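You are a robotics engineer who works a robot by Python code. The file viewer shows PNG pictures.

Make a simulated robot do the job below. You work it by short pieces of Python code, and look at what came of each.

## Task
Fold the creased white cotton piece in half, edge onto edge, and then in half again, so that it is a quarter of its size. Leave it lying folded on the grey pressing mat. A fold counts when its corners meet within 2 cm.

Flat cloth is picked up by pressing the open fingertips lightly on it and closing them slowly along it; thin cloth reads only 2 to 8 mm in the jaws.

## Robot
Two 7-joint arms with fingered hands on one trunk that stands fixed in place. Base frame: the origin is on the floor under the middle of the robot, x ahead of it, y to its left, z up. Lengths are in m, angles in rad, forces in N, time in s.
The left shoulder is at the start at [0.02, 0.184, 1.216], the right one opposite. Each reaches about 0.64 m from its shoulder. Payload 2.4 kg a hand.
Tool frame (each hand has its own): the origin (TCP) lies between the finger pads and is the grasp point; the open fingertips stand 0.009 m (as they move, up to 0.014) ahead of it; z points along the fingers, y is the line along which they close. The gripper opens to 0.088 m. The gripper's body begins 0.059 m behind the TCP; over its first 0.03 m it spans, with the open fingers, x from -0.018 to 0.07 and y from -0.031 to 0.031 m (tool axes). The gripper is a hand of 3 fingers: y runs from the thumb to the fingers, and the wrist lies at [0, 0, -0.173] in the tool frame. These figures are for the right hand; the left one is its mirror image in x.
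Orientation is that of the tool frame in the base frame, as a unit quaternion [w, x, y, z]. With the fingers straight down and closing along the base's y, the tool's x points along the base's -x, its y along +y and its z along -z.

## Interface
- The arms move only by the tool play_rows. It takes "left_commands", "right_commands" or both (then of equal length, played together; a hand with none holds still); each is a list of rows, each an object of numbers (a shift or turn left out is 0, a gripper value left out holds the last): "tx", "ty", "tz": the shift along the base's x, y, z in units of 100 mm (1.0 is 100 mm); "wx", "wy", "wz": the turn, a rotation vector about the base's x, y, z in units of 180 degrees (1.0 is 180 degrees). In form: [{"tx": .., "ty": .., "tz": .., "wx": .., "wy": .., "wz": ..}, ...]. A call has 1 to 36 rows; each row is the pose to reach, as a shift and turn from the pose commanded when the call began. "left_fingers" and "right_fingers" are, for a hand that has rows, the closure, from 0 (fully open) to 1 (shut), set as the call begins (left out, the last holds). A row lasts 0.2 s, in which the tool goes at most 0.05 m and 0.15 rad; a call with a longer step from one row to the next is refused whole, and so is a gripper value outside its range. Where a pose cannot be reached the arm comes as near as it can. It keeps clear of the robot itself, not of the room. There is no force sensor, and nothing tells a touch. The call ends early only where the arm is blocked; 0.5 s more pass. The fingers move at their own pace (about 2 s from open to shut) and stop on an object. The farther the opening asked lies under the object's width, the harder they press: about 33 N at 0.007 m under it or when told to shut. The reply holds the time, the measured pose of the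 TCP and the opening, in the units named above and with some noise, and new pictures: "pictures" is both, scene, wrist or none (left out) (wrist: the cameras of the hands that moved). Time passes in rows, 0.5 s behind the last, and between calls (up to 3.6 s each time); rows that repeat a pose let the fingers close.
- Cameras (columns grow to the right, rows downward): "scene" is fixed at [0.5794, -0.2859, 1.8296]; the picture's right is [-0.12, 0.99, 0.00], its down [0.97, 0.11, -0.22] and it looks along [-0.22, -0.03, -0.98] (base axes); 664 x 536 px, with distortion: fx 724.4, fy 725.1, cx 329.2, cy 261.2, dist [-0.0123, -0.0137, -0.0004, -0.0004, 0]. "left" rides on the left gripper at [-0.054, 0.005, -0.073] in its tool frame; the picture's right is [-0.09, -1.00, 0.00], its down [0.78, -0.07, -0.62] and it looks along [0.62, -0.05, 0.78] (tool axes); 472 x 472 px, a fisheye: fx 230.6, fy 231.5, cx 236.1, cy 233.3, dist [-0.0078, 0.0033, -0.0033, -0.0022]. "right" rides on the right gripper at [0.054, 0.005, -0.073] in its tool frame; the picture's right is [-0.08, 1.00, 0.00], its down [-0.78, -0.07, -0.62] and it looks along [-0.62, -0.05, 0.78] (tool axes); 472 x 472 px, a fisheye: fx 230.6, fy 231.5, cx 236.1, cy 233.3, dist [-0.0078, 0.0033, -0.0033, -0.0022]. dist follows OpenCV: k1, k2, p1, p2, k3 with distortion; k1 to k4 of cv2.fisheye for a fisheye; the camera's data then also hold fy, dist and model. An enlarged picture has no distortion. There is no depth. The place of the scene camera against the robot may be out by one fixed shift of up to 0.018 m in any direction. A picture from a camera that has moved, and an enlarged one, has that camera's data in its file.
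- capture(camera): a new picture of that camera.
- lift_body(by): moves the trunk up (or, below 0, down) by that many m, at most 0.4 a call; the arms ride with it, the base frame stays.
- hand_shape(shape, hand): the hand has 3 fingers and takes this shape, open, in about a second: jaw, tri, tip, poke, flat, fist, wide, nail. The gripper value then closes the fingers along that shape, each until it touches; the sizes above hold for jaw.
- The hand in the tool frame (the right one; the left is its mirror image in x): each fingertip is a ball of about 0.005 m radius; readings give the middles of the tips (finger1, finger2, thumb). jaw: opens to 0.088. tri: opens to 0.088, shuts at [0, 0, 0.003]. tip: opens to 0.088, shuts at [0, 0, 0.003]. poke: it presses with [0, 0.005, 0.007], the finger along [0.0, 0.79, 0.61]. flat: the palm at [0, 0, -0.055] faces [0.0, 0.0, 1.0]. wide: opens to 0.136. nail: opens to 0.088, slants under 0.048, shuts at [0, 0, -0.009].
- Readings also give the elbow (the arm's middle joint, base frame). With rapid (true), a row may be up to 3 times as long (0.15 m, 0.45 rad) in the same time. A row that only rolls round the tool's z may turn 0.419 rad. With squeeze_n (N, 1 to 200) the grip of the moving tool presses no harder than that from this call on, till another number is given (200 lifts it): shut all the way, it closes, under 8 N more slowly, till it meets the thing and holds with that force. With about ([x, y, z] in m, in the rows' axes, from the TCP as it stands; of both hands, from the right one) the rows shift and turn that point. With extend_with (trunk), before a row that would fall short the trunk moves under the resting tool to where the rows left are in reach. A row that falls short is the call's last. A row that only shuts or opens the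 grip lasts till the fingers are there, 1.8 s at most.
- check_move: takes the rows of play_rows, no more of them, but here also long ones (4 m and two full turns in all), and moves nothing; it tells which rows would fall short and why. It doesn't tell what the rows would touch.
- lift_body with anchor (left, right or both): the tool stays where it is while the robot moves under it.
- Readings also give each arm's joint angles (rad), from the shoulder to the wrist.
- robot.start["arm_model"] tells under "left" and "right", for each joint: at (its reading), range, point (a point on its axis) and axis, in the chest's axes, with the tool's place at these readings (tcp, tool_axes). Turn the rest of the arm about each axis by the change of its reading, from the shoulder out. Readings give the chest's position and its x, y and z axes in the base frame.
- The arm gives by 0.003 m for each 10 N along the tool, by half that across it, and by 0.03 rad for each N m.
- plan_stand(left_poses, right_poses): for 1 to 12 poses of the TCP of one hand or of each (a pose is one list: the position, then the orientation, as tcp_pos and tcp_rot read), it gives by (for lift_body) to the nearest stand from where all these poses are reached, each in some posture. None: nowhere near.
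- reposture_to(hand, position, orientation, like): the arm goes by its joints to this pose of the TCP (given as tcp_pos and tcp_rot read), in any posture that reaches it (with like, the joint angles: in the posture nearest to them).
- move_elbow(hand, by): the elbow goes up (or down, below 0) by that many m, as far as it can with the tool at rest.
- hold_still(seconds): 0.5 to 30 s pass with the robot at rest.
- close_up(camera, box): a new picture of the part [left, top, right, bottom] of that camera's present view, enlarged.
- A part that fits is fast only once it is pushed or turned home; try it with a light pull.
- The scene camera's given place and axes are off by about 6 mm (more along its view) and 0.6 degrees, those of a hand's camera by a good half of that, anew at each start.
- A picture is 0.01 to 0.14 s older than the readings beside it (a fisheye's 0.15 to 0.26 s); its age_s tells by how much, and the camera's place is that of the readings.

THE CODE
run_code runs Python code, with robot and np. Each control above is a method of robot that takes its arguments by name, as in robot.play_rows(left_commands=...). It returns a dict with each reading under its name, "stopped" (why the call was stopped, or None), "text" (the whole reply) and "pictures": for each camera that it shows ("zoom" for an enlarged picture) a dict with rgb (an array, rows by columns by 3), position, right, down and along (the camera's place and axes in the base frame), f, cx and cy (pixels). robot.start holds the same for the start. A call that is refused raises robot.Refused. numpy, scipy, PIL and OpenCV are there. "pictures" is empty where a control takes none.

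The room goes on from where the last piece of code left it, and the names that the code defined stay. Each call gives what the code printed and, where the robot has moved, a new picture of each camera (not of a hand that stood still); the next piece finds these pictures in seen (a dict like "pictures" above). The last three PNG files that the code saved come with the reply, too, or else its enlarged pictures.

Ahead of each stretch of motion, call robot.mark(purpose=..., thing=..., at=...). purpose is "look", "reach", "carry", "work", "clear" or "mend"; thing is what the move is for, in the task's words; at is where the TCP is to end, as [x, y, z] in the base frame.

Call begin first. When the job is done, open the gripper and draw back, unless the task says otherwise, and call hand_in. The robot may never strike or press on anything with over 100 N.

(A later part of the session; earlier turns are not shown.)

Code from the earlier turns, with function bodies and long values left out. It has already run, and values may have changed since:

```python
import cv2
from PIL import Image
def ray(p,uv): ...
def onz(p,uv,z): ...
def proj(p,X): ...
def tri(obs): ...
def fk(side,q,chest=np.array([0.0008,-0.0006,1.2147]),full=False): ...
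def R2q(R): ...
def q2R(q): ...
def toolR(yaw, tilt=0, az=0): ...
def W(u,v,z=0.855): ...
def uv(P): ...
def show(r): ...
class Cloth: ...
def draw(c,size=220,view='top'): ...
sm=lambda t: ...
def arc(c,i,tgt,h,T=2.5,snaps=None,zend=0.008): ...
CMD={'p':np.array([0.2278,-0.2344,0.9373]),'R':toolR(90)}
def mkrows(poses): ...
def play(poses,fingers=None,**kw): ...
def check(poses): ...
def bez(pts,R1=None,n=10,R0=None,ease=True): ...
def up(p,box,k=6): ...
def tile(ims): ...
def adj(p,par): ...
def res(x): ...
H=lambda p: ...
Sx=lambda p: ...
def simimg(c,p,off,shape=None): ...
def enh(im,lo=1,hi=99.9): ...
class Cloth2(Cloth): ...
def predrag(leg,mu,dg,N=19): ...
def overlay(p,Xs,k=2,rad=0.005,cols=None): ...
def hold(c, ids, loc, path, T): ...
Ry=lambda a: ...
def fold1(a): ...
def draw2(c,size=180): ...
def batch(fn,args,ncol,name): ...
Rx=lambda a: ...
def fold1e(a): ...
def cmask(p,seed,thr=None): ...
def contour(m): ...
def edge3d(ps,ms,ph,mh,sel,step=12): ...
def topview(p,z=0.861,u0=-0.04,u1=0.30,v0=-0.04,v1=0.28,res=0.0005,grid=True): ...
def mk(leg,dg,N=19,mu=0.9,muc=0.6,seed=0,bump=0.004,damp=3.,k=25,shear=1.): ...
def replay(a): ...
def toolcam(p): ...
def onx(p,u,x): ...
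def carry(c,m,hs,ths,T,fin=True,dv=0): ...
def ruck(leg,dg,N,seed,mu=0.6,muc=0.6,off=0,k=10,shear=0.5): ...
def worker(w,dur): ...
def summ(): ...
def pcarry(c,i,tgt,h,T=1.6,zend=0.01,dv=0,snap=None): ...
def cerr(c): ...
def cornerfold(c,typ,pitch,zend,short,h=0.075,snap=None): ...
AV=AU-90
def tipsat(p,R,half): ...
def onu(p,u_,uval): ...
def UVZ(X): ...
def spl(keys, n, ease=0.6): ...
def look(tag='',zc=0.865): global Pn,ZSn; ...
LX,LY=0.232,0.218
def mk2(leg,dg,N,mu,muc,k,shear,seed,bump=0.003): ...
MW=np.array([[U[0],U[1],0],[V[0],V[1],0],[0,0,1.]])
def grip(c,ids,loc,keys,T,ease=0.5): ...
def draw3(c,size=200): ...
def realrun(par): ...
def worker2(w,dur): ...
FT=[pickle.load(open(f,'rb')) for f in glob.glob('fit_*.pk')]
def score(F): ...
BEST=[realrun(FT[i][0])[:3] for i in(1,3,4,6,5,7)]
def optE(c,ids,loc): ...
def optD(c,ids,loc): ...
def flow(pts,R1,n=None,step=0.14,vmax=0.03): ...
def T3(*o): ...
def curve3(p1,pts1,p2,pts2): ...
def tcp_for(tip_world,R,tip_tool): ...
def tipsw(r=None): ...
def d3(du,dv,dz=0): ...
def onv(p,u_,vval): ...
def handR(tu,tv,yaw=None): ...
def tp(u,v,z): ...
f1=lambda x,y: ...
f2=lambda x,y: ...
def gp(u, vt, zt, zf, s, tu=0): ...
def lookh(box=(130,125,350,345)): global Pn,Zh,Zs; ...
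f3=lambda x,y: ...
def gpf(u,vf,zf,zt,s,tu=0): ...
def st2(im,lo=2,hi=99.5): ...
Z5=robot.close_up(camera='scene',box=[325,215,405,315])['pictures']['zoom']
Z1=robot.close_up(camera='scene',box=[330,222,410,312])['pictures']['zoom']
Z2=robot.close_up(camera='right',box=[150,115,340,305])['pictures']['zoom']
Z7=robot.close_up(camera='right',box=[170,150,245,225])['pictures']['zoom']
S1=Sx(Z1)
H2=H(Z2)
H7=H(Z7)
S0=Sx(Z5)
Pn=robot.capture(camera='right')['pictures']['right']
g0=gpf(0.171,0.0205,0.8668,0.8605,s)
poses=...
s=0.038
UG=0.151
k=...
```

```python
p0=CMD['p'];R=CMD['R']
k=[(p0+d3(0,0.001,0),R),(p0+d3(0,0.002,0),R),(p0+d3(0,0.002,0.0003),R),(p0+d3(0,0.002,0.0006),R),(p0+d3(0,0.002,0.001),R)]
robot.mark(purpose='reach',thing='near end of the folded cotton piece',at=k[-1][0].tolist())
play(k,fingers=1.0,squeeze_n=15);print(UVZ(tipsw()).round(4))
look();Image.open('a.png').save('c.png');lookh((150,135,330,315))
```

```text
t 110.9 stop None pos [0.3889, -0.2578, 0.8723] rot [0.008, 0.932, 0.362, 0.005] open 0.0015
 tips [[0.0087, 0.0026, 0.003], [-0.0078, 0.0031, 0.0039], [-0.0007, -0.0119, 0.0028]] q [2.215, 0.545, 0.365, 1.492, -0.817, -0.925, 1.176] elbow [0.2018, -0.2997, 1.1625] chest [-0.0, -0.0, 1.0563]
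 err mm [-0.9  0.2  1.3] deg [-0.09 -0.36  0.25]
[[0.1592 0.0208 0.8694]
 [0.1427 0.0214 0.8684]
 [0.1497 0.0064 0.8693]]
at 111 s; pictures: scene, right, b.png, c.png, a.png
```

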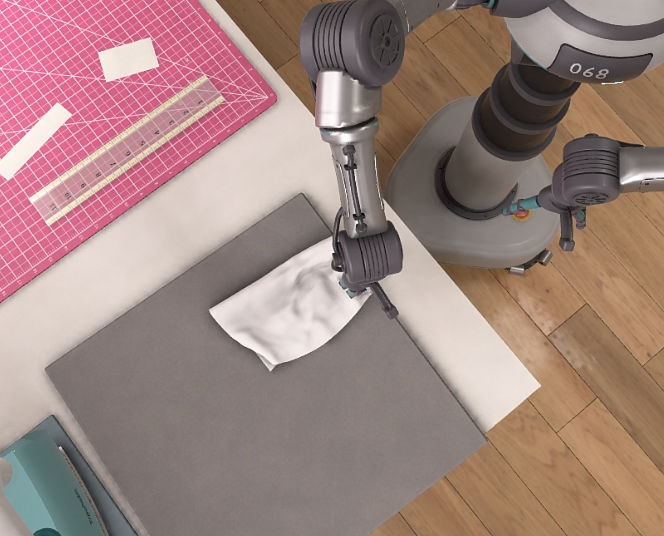

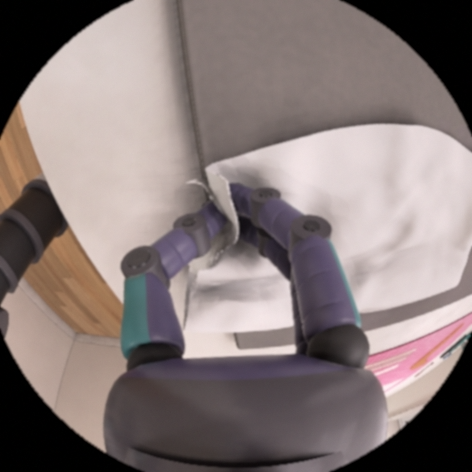

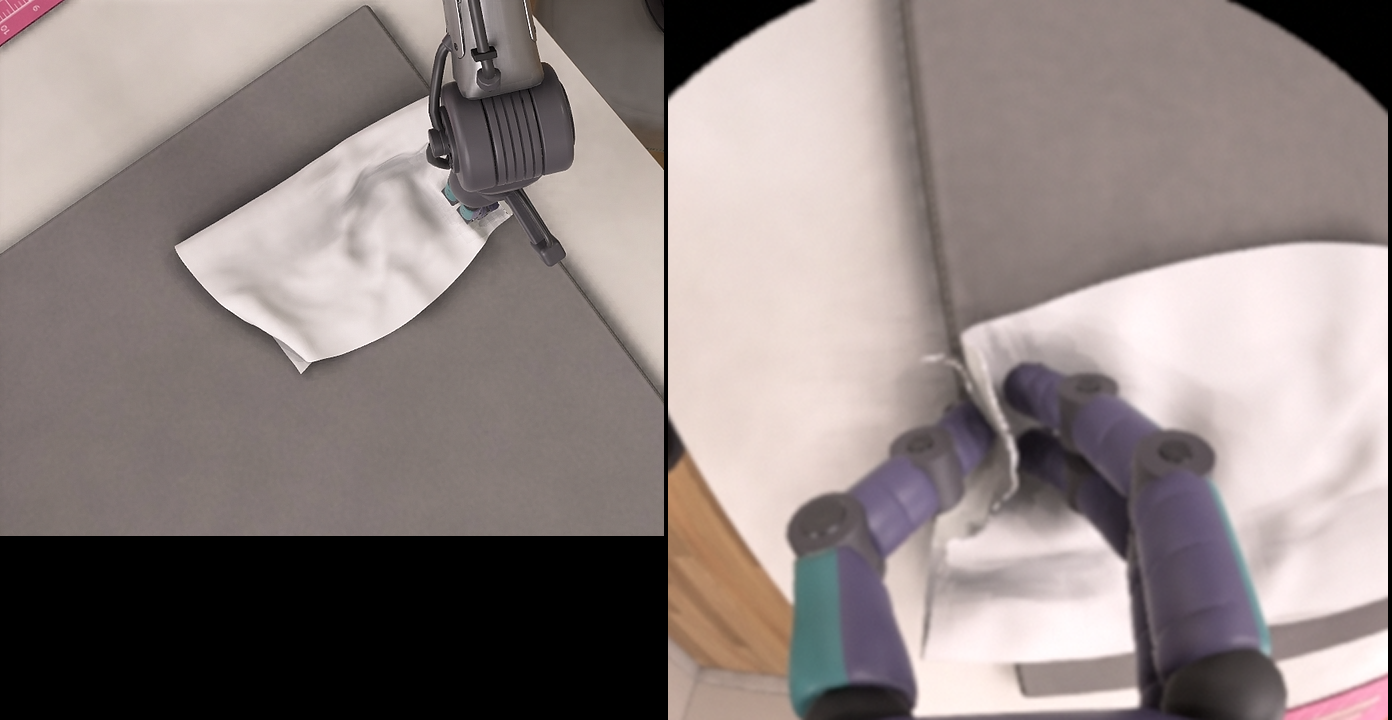

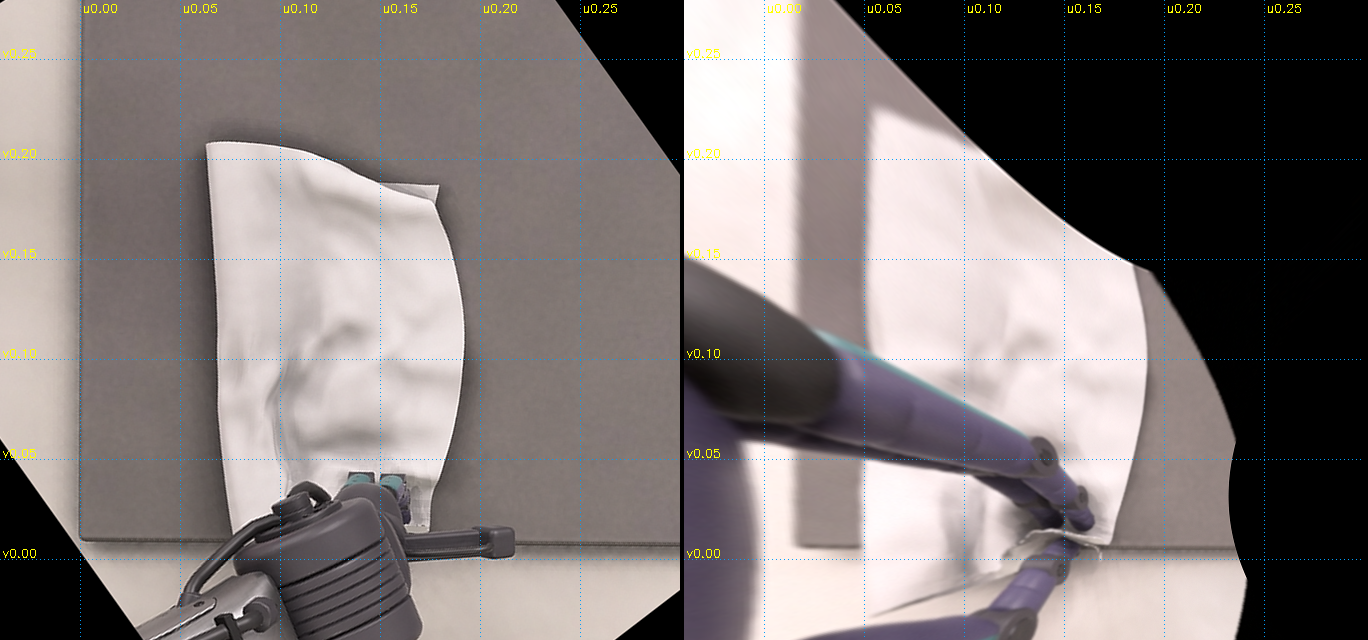

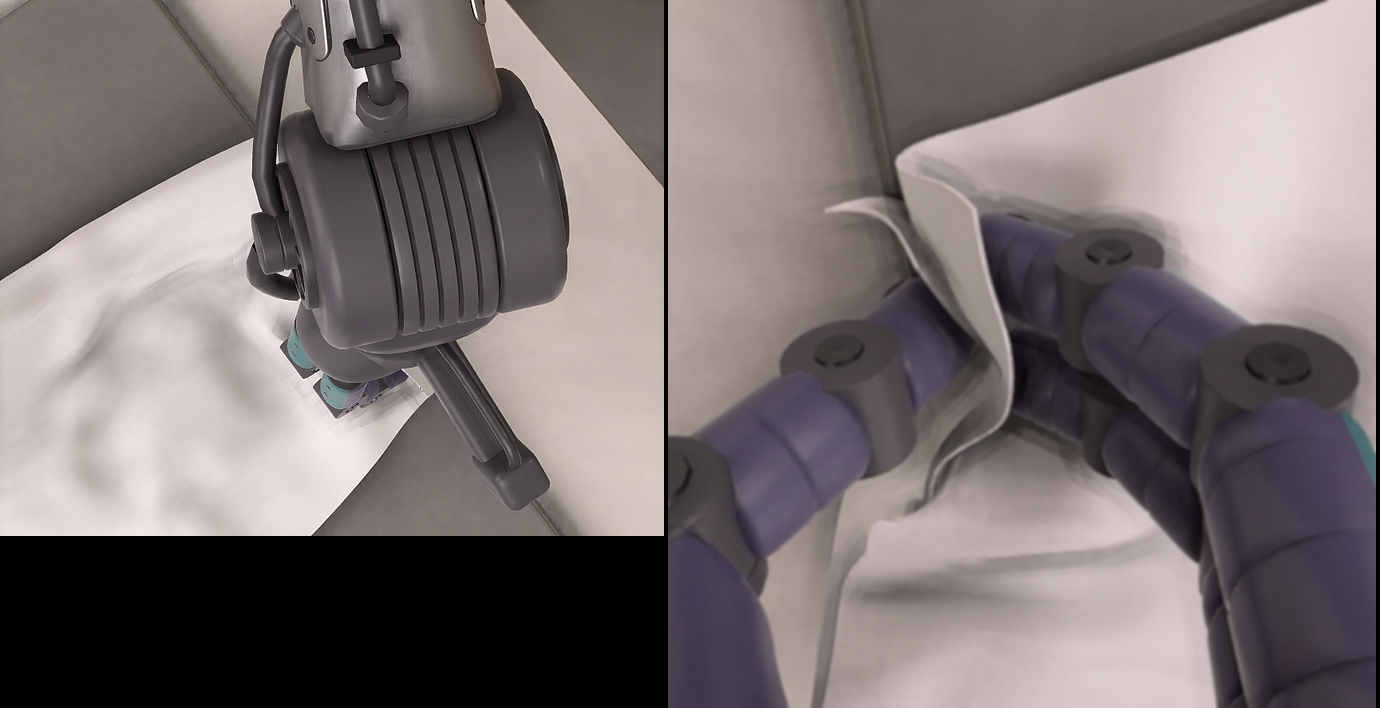

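```python
import time, os
print(os.cpu_count())
for b in BEST: 
    c=b[0];print({k:(round(v,4) if isinstance(v,float) else v) for k,v in c.__dict__.items() if np.isscalar(v)},np.unique(c.k))
print(LX,LY,MW,FT[:2] if len(str(FT[:2]))<1500 else type(FT[0]))
import shutil;print(shutil.which('gcc'),shutil.which('cc'),shutil.which('g++'))
for m in ('numba','mujoco','jax','torch'):
    try: __import__(m);print(m,'ok')
    except Exception as e: print(m,'no')
```

```text
2
{'N': 17, 'm': 0.0, 'mu': 0.7688, 'damp': 4.0, 'dt': np.float64(0.001), 'muc': 1.2255, 'h': 0.0141, 'th': 0.002, 'kc': 2.0} [0.24 8.  ]
{'N': 15, 'm': 0.0, 'mu': 0.5016, 'damp': 4.0, 'dt': np.float64(0.0011), 'muc': 1.1267, 'h': 0.0161, 'th': 0.002, 'kc': 2.0} [0.24 8.  ]
{'N': 17, 'm': 0.0, 'mu': 0.8654, 'damp': 4.0, 'dt': np.float64(0.001), 'muc': 0.521, 'h': 0.0141, 'th': 0.002, 'kc': 2.0} [0.24 8.  ]
{'N': 19, 'm': 0.0, 'mu': 0.6878, 'damp': 4.0, 'dt': np.float64(0.0009), 'muc': 0.7193, 'h': 0.0125, 'th': 0.002, 'kc': 2.0} [0.24 8.  ]
{'N': 21, 'm': 0.0, 'mu': 0.8611, 'damp': 4.0, 'dt': np.float64(0.0008), 'muc': 1.0252, 'h': 0.0112, 'th': 0.002, 'kc': 2.0} [0.24 8.  ]
{'N': 21, 'm': 0.0, 'mu': 0.9289, 'damp': 4.0, 'dt': np.float64(0.0005), 'muc': 1.1809, 'h': 0.0112, 'th': 0.002, 'kc': 5.0} [ 0.6 20. ]
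0.232 0.218 [[ 0.74075374  0.67177667  0.        ]
 [ 0.67177667 -0.74075374  0.        ]
 [ 0.          0.          1.        ]] <class 'tuple'>
None None None
numba no
mujoco ok
jax no
torch no
at 111 s; pictures: none, as the robot has not moved
```

```python
import copy
def strip(N,leg,dg,mu,muc,k,shear,seed=0):
    c=Cloth2(N=N,leg=leg,diag=dg,mu=mu,muc=muc,damp=4.,k=k,L=LX,Wd=LY)
    isd=c.l0>1.2*c.h;c.k=np.where(isd,k*shear,k);c.kc=max(k*0.25,2.)
    x=c.g[:,0]-c.g[:,0].min()-LX/2;y=c.g[:,1]-c.g[:,1].min();r=0.0065;a=np.clip(x/r,-np.pi/2,np.pi/2);st=np.maximum(abs(x)-r*np.pi/2,0)
    u=0.177-(LX/2-r*np.pi/2)+st-r*np.cos(a);z=r-r*np.sin(a);z=np.where(x<0,z-(2*r-0.003)*np.clip(st/0.04,0,1),z)
    c.x=np.c_[u,y-0.016,z];c.v=np.zeros_like(c.x);c.run(0.5);return c
t0=time.time()
c0=strip(19,0.012,2,0.8,0.8,8.,0.03);print(time.time()-t0,c0.x.min(0).round(4),c0.x.max(0).round(4))
print([(b[0].N,) for b in BEST]);print(str(FT)[:800])
```

```text
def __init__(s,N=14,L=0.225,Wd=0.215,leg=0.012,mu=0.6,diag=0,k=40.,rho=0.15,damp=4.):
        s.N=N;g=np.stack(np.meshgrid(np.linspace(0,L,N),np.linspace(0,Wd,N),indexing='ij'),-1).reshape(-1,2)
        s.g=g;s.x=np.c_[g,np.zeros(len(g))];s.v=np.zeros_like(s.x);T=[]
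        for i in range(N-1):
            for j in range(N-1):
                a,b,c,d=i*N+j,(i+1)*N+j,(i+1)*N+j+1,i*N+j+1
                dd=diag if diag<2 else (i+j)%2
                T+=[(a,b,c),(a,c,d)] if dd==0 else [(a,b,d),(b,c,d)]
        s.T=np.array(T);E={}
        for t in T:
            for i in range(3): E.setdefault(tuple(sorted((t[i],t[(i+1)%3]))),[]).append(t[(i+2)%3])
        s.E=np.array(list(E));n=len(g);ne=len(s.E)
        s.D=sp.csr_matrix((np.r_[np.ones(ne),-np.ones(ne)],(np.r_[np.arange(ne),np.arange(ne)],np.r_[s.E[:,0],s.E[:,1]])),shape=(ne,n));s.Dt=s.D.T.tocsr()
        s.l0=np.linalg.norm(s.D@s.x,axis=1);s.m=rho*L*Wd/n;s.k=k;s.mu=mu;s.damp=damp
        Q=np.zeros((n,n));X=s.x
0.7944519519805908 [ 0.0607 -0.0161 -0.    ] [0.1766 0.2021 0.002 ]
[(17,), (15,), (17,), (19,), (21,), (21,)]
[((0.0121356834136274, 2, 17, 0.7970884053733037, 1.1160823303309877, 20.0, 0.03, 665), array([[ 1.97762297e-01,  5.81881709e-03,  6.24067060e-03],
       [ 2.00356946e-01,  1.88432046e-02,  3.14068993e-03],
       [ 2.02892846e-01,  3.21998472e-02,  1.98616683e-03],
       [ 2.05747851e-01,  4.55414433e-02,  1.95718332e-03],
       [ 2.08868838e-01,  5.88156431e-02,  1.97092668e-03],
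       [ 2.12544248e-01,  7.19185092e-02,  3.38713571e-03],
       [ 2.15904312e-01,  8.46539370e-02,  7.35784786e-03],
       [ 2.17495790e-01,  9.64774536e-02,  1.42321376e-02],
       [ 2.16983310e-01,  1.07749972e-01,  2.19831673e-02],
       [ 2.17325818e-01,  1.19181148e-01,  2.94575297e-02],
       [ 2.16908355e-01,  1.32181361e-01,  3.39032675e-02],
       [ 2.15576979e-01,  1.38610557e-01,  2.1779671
at 111 s; pictures: none, as the robot has not moved
```

```python
def pinch_ids(c,u=0.151,v=0.0):
    N=c.N;ids=[];loc=[]
    for side in (0,1):
        m=(c.g[:,0]>LX/2) if side else (c.g[:,0]<LX/2)
        d=np.hypot(c.x[:,0]-u,c.x[:,1]-v)+(~m)*1;i=int(np.argmin(d));j=i%N
        yy=-0.001 if side else 0.001
        ids+=[i];loc+=[[c.x[i,0]-u,yy,0.003]]
        if j>0: ids+=[i-1];loc+=[[c.x[i,0]-u,yy,0.003-LY/(N-1)]]
    return ids,np.array(loc)
def run2(c0,keys,T=2.4,rel=True):
    c=copy.deepcopy(c0);ids,loc=pinch_ids(c,0.151,-0.003)
    grip(c,ids,loc,[(0,0.151,0.0,0.870,0,0,AV),(1,0.151,0.008,0.872,0,0,AV)],0.5)
    grip(c,ids,loc,keys,T);a=draw3(c);N=c.N
    c.run(0.6);return c,a
def score(c):
    N=c.N;x=c.x;A,B,C,D=x[0],x[N*(N-1)],x[N*N-1],x[N-1];Nn,F=x[(N//2)*N],x[(N//2)*N+N-1]
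    return np.round([*(Nn-F)[:2],Nn[2],*(B-C)[:2],*(A-D)[:2]],3),F[:2].round(3)
def path(h,du=0,vend=0.165,tv=20,dz=0.878,skew=0):
    ks=[(0,0.151,0.008,0.872,0,0,AV)]
    for t in (0.2,0.4,0.6,0.8):
        an=np.pi*t;w=(1-np.cos(an))/2*0.6+0.4*t
        ks.append((t,0.151+du*np.sin(an),0.008+(vend-0.008)*w,0.872+(dz-0.872)*t+h*np.sin(an),0,tv*t,AV+skew*np.sin(an)))
    return ks+[(1,0.152,vend,dz,0,tv,AV)]
PS=[(19,0.018,2,0.8,0.8,8.,0.03),(19,0.022,2,0.8,0.6,12.,0.1),(17,0.022,2,0.9,0.8,20.,0.3)]
C0=[strip(*p) for p in PS];print([c.x[:,2].max().round(4) for c in C0])
rows=[]
t0=time.time()
for c0 in C0:
    ims=[]
    for h,du in ((0.068,0),(0.04,0),(0.02,0),(0.06,-0.025),(0.06,0.02)):
        c,a=run2(c0,path(h,du));ims.append(np.vstack([a,draw3(c)]));print(h,du,*score(c))
    rows.append(np.hstack(ims))
Image.fromarray(np.vstack(rows)).save('a.png');print(time.time()-t0)
```

```text
[np.float64(0.002), np.float64(0.002), np.float64(0.002)]
0.068 0 [ 0.001 -0.024  0.003  0.001 -0.026  0.001 -0.024] [0.061 0.204]
0.04 0 [ 0.    -0.033  0.002 -0.    -0.028  0.001 -0.036] [0.061 0.205]
0.02 0 [-0.    -0.043  0.003 -0.002 -0.026  0.002 -0.048] [0.061 0.205]
0.06 -0.025 [ 0.    -0.024  0.003 -0.    -0.025  0.    -0.024] [0.061 0.205]
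0.06 0.02 [ 0.001 -0.024  0.003  0.001 -0.025  0.001 -0.024] [0.061 0.204]
0.068 0 [ 0.    -0.024  0.004 -0.    -0.026  0.    -0.024] [0.061 0.203]
0.04 0 [-0.    -0.024  0.004 -0.001 -0.026  0.    -0.024] [0.061 0.203]
0.02 0 [ 0.    -0.024  0.004 -0.    -0.026  0.    -0.024] [0.061 0.203]
0.06 -0.025 [-0.001 -0.025  0.004 -0.001 -0.025 -0.001 -0.025] [0.061 0.203]
0.06 0.02 [ 0.    -0.025  0.004 -0.    -0.025  0.001 -0.025] [0.06  0.203]
0.068 0 [ 0.    -0.028  0.005  0.    -0.029  0.    -0.027] [0.06  0.203]
0.04 0 [ 0.    -0.028  0.005  0.    -0.029  0.    -0.027] [0.06  0.203]
0.02 0 [ 0.    -0.028  0.005 -0.    -0.028  0.    -0.027] [0.06  0.203]
0.06 -0.025 [ 0.    -0.028  0.005  0.    -0.029  0.001 -0.027] [0.06  0.203]
0.06 0.02 [ 0.001 -0.028  0.005  0.001 -0.029  0.001 -0.027] [0.059 0.202]
64.90766382217407
at 111 s; pictures: a.png
```

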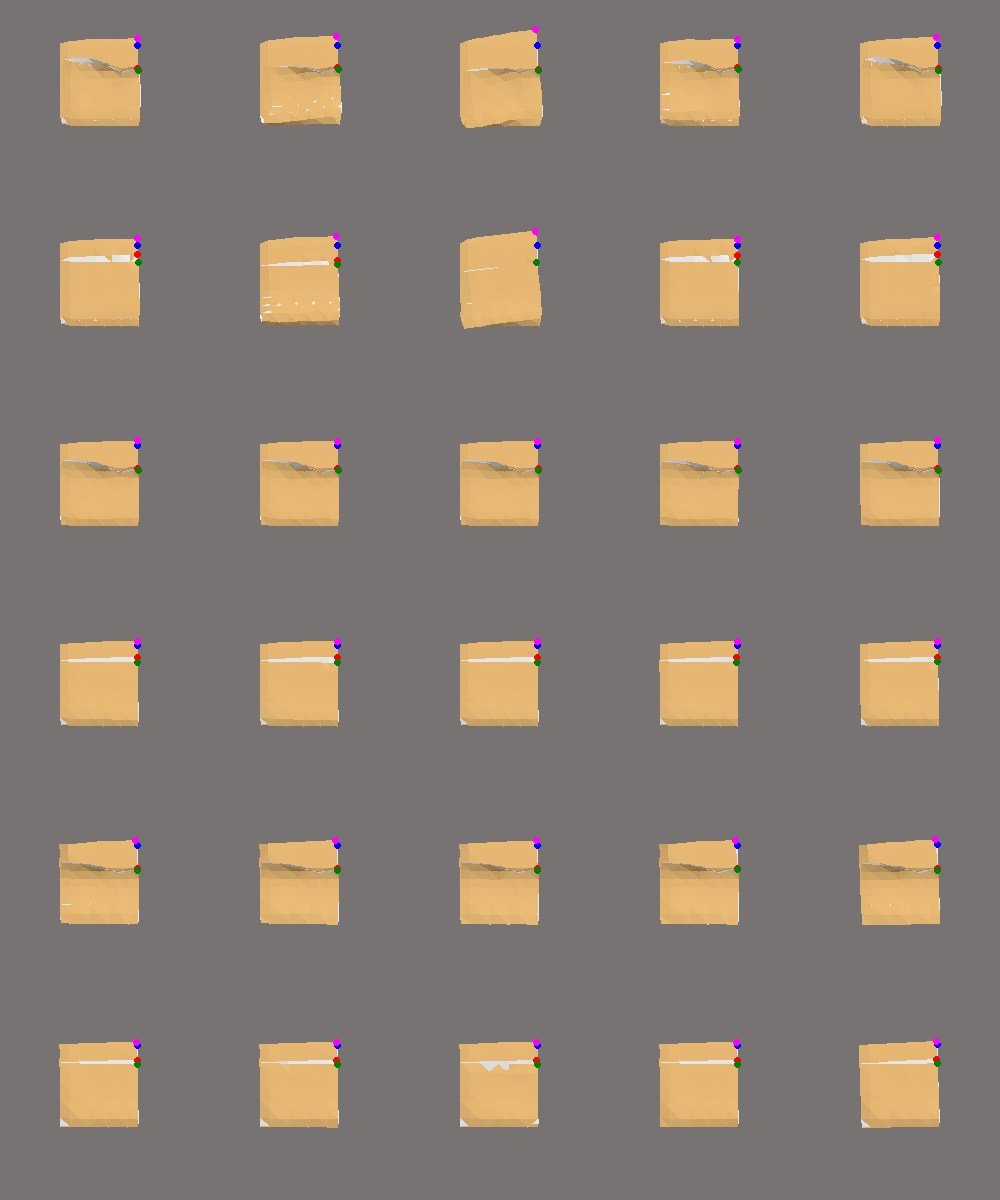

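```python
u0,v0,z0=UVZ(CMD['p'])[0];print(u0,v0,z0)
keys=[(0,u0,v0,z0,0,0.8,AV),(0.2,0.151,0.028,0.885,0.5,1.5,AV),(0.48,0.150,0.050,0.908,1.5,3,AV),(0.76,0.149,0.072,0.925,3,4.5,AV),(1,0.149,0.094,0.932,4,6,AV)]
poses=spl(keys,9,ease=0.4)
check(poses)
robot.mark(purpose='work',thing='second fold of the cotton piece',at=poses[-1][0].tolist())
play(poses);print(UVZ(tipsw()).round(4))
look()
```

```text
0.15100000000000005 0.018958882820647453 0.8710497326340731
every row is in reach
right fingertips at the last pose, as now bent (base frame): [[0.442, -0.309, 0.929], [0.431, -0.32, 0.928], [0.431, -0.308, 0.929]]
t 113.7 stop None pos [0.4356, -0.3161, 0.9317] rot [0.038, 0.931, 0.36, 0.051] open 0.0
 tips [[0.0082, -0.0006, 0.0029], [-0.008, -0.001, 0.003], [-0.0011, -0.0088, 0.0012]] q [2.199, 0.593, 0.438, 1.122, -0.792, -1.124, 0.93] elbow [0.203, -0.3084, 1.1578] chest [0.0001, -0.0001, 1.0563]
 err mm [-3.1 -1.2 -0.3] deg [-0.19 -0.04 -0.14]
[[0.1543 0.0924 0.9293]
 [0.1381 0.0921 0.9281]
 [0.1449 0.0842 0.9295]]
at 114 s; pictures: scene, right, a.png, b.png
```

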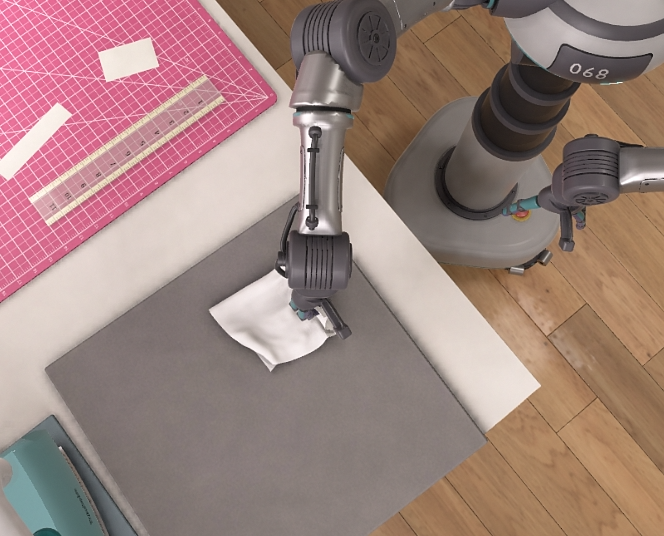

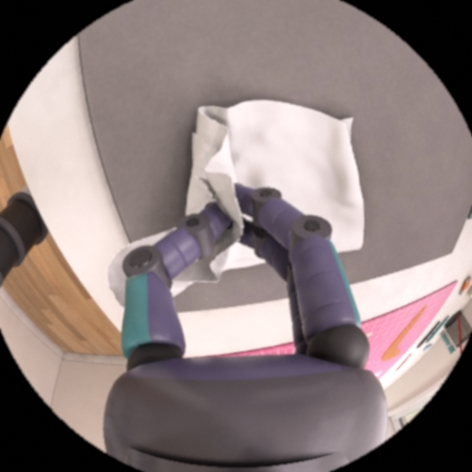

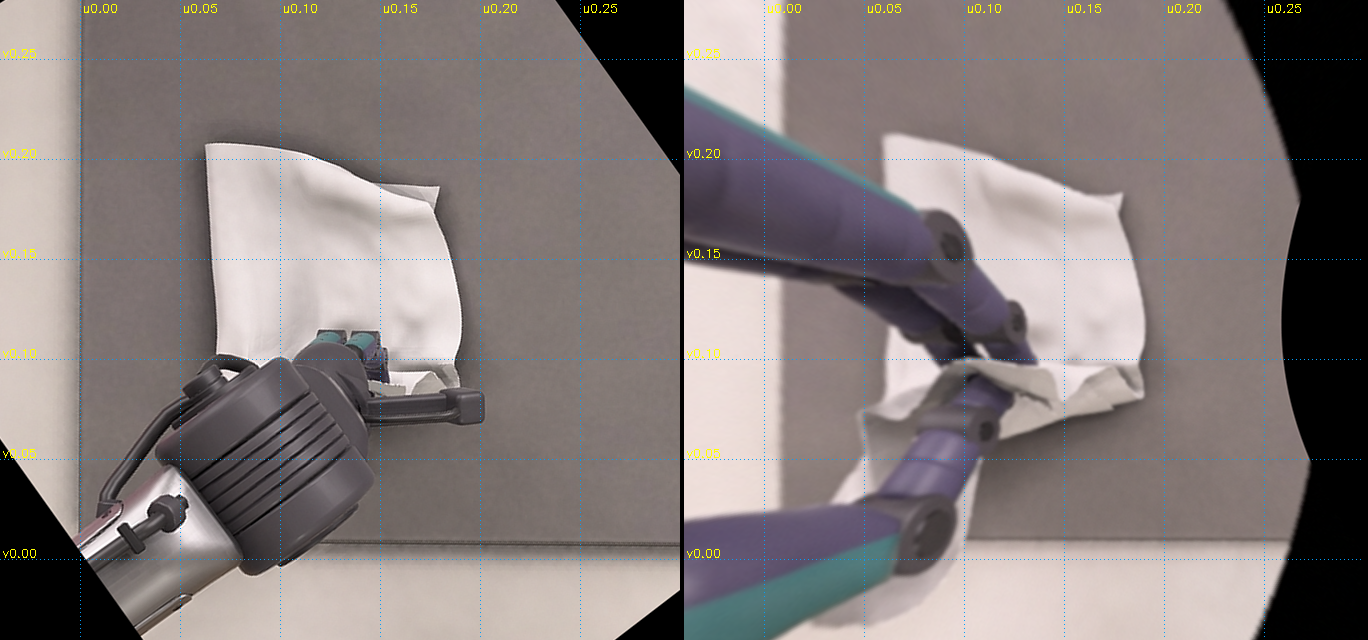

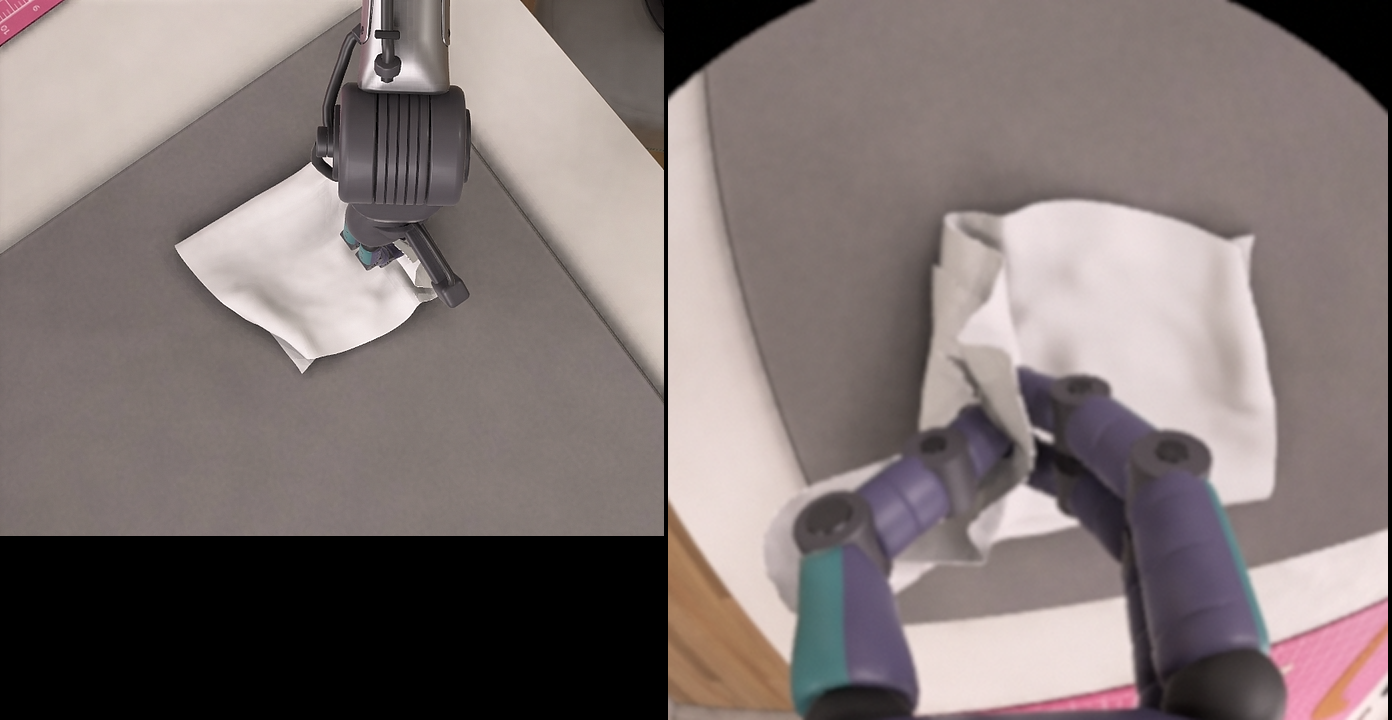

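```python
Z2=robot.close_up(camera='right',box=[90,170,280,340])['pictures']['zoom']
Z3=robot.close_up(camera='right',box=[170,90,290,230])['pictures']['zoom']
Z1=robot.close_up(camera='scene',box=[260,230,380,350])['pictures']['zoom']
Image.fromarray(cv2.resize(Z2['rgb'],None,fx=2,fy=2,interpolation=cv2.INTER_CUBIC)).save('a.png')
Image.fromarray(tile([Z1['rgb'],cv2.resize(Z3['rgb'],None,fx=1.5,fy=1.5,interpolation=cv2.INTER_CUBIC)])).save('b.png')
print(UVZ(H(Pn)['position']))
for px in [(108,268),(122,247),(124,303),(160,233)]:
    print(px,[UVZ(onz(H(Pn),px,z))[0].round(3).tolist() for z in (0.87,0.89,0.91,0.93)])
```

```text
[[0.19560562 0.08985091 1.0086306 ]]
(108, 268) [[0.081, -0.019, 0.87], [0.098, -0.003, 0.89], [0.114, 0.013, 0.91], [0.131, 0.028, 0.93]]
(122, 247) [[0.101, 0.004, 0.87], [0.114, 0.017, 0.89], [0.128, 0.029, 0.91], [0.142, 0.041, 0.93]]
(124, 303) [[0.034, -0.024, 0.87], [0.057, -0.007, 0.89], [0.081, 0.009, 0.91], [0.104, 0.026, 0.93]]
(160, 233) [[0.109, 0.039, 0.87], [0.121, 0.047, 0.89], [0.134, 0.054, 0.91], [0.146, 0.061, 0.93]]
at 114 s; pictures: a.png, b.png
```

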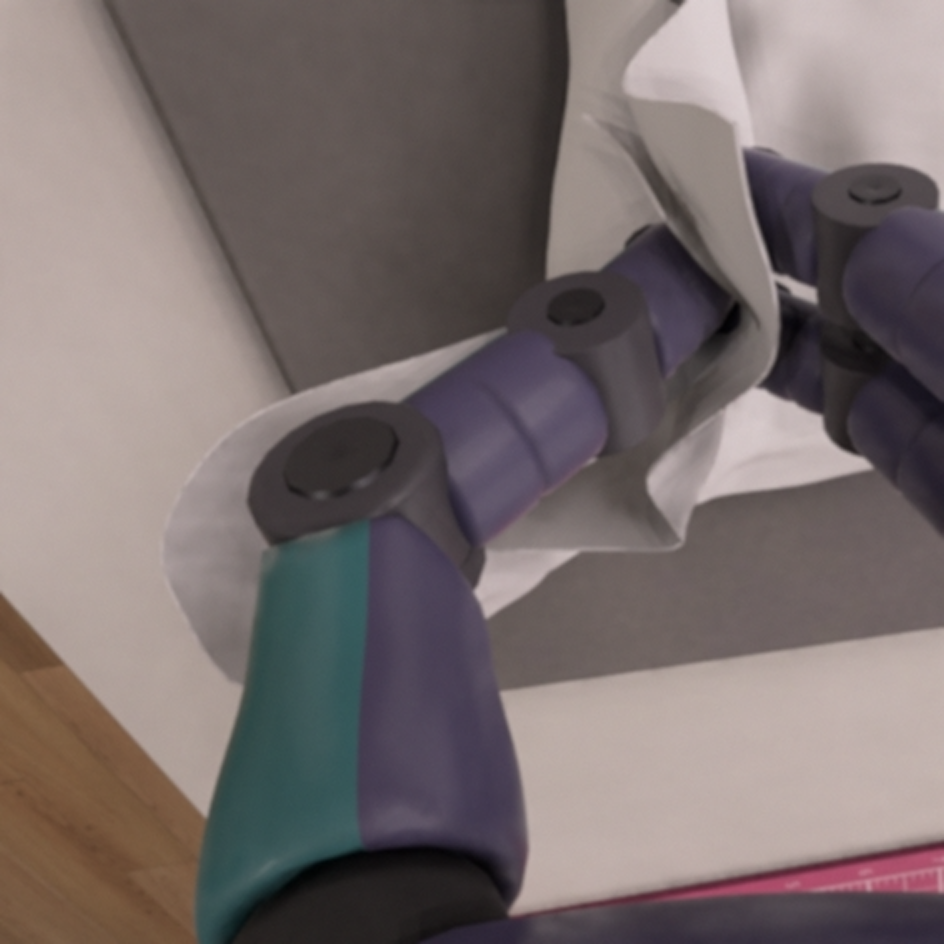

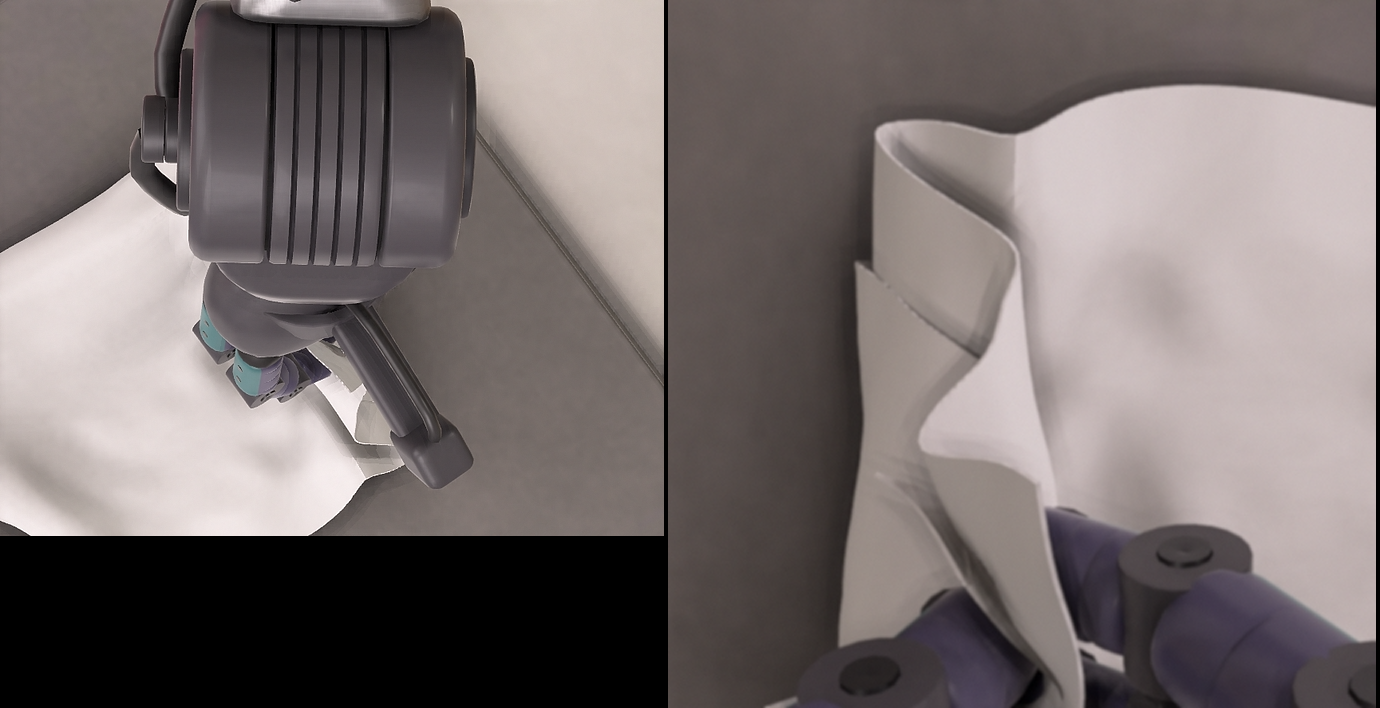

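```python
u0,v0,z0=UVZ(CMD['p'])[0]
keys=[(0,u0,v0,z0,4,6,AV),(0.28,0.143,0.118,0.934,6,10,AV),(0.56,0.141,0.141,0.925,8,13,AV),(0.8,0.146,0.157,0.908,10,15,AV),(1,0.151,0.165,0.893,11,16,AV)]
poses=spl(keys,8,ease=0.4)
check(poses+[(W(0.155,0.172,0.875),handR(11,16,AV))])
robot.mark(purpose='work',thing='second fold of the cotton piece',at=poses[-1][0].tolist())
play(poses);print(UVZ(tipsw()).round(4))
look()
```

```text
every row is in reach
right fingertips at the last pose, as now bent (base frame): [[0.499, -0.362, 0.873], [0.488, -0.374, 0.87], [0.488, -0.362, 0.87]]
t 116.0 stop None pos [0.4859, -0.3658, 0.8915] rot [0.094, 0.915, 0.367, 0.138] open 0.0
 tips [[0.0082, -0.0006, 0.0029], [-0.008, -0.001, 0.003], [-0.0011, -0.0088, 0.0012]] q [1.937, 0.611, 0.503, 0.81, -0.77, -0.913, 0.716] elbow [0.2194, -0.3101, 1.1083] chest [0.0001, -0.0001, 1.0563]
 err mm [-2.   0.4 -1.5] deg [ 0.1   0.09 -0.03]
[[0.1584 0.1632 0.8901]
 [0.1425 0.1636 0.8869]
 [0.1489 0.1553 0.8878]]
at 116 s; pictures: scene, right, a.png, b.png
```

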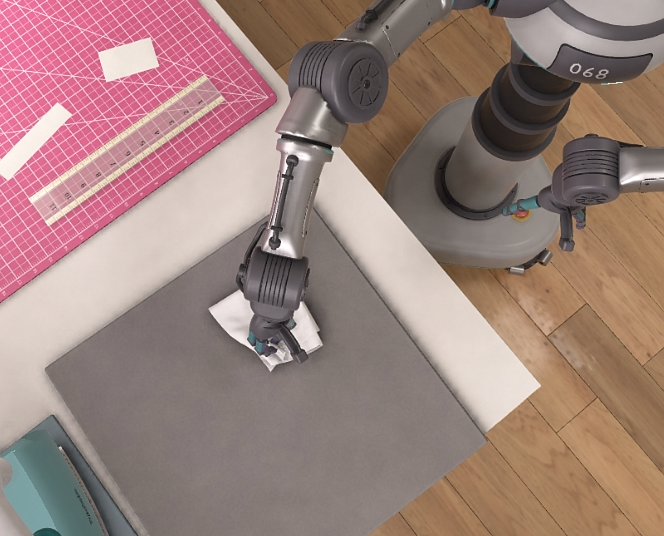

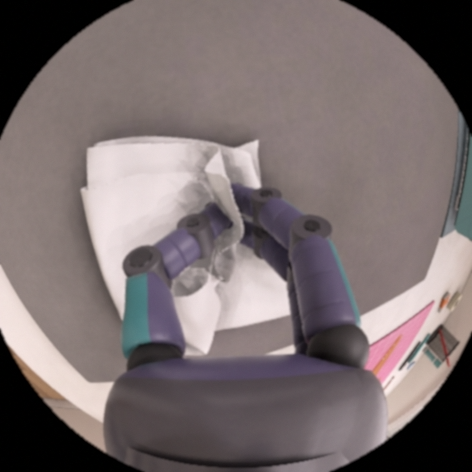

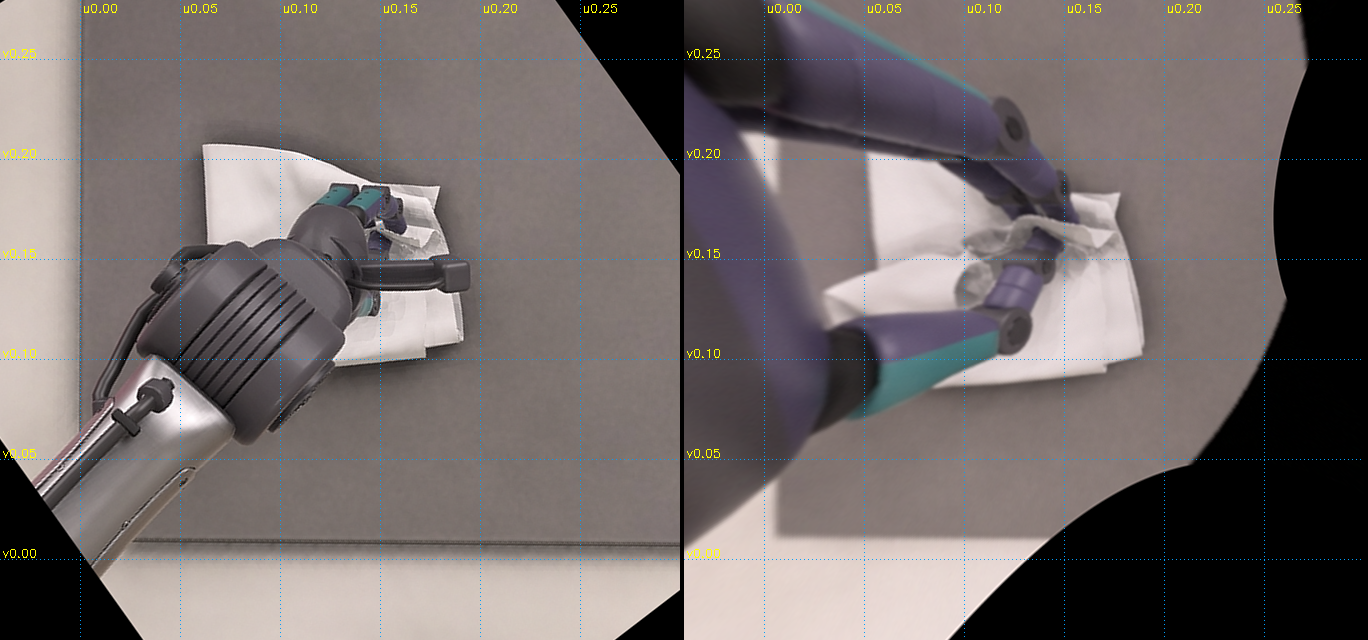

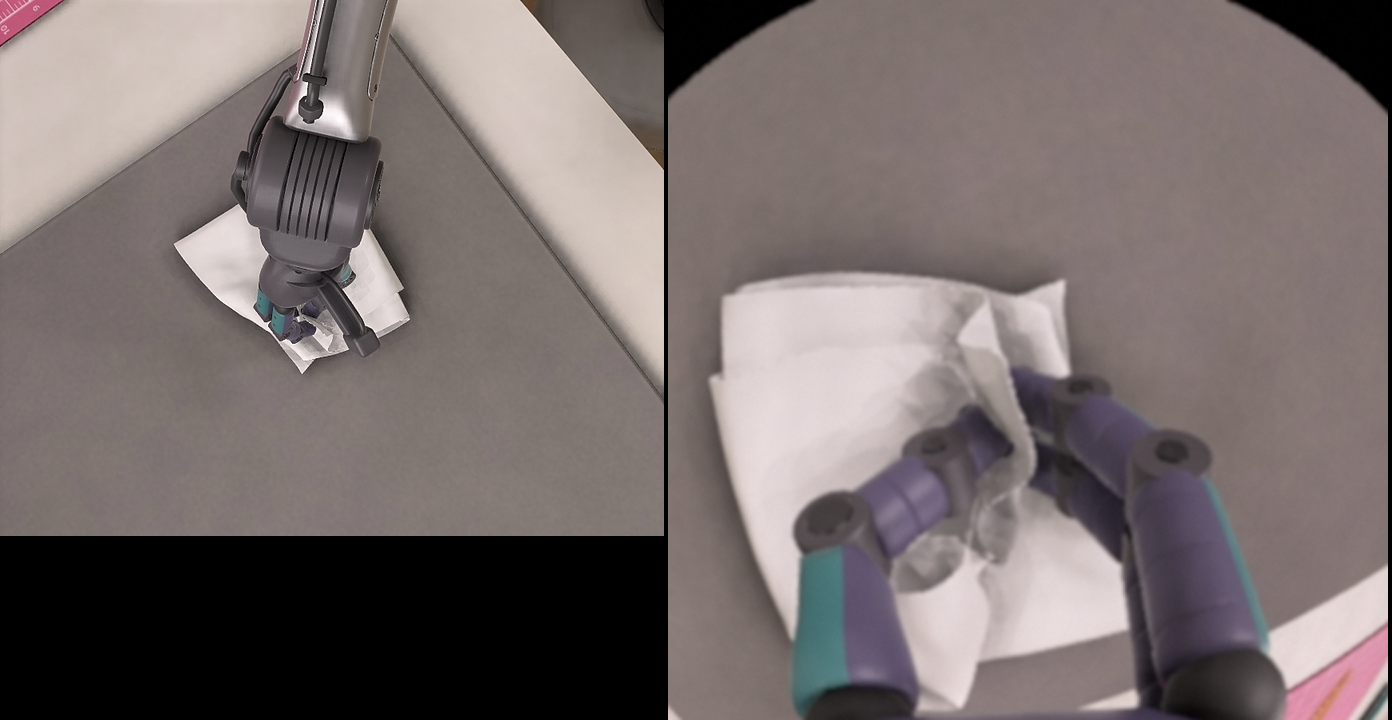

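```python
Z2=robot.close_up(camera='right',box=[110,200,290,380])['pictures']['zoom']
Z3=robot.close_up(camera='right',box=[165,120,285,240])['pictures']['zoom']
Z1=robot.close_up(camera='scene',box=[245,300,335,385])['pictures']['zoom']
Pn=robot.capture(camera='right')['pictures']['right']
Image.fromarray(cv2.resize(Z2['rgb'],None,fx=2,fy=2,interpolation=cv2.INTER_CUBIC)).save('a.png')
Image.fromarray(tile([Z1['rgb'],cv2.resize(Z3['rgb'],None,fx=1.5,fy=1.5,interpolation=cv2.INTER_CUBIC)])).save('b.png')
Image.fromarray(up(Pn,(60,110,340,390),3)).save('c.png')
print(UVZ(H(Pn)['position']))
for px in [(206,355),(190,285),(172,290),(226,280)]:
    print(px,[UVZ(onz(H(Pn),px,z))[0].round(3).tolist() for z in (0.87,0.89,0.91,0.93)])
```

```text
[[0.18725323 0.14492873 0.97297802]]
(206, 355) [[0.035, 0.134, 0.87], [0.065, 0.136, 0.89], [0.094, 0.138, 0.91], [0.124, 0.14, 0.93]]
(190, 285) [[0.106, 0.138, 0.87], [0.122, 0.139, 0.89], [0.138, 0.14, 0.91], [0.153, 0.142, 0.93]]
(172, 290) [[0.105, 0.127, 0.87], [0.121, 0.13, 0.89], [0.137, 0.134, 0.91], [0.153, 0.137, 0.93]]
(226, 280) [[0.104, 0.158, 0.87], [0.12, 0.156, 0.89], [0.137, 0.153, 0.91], [0.153, 0.15, 0.93]]
at 116 s; pictures: a.png, b.png, c.png
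```

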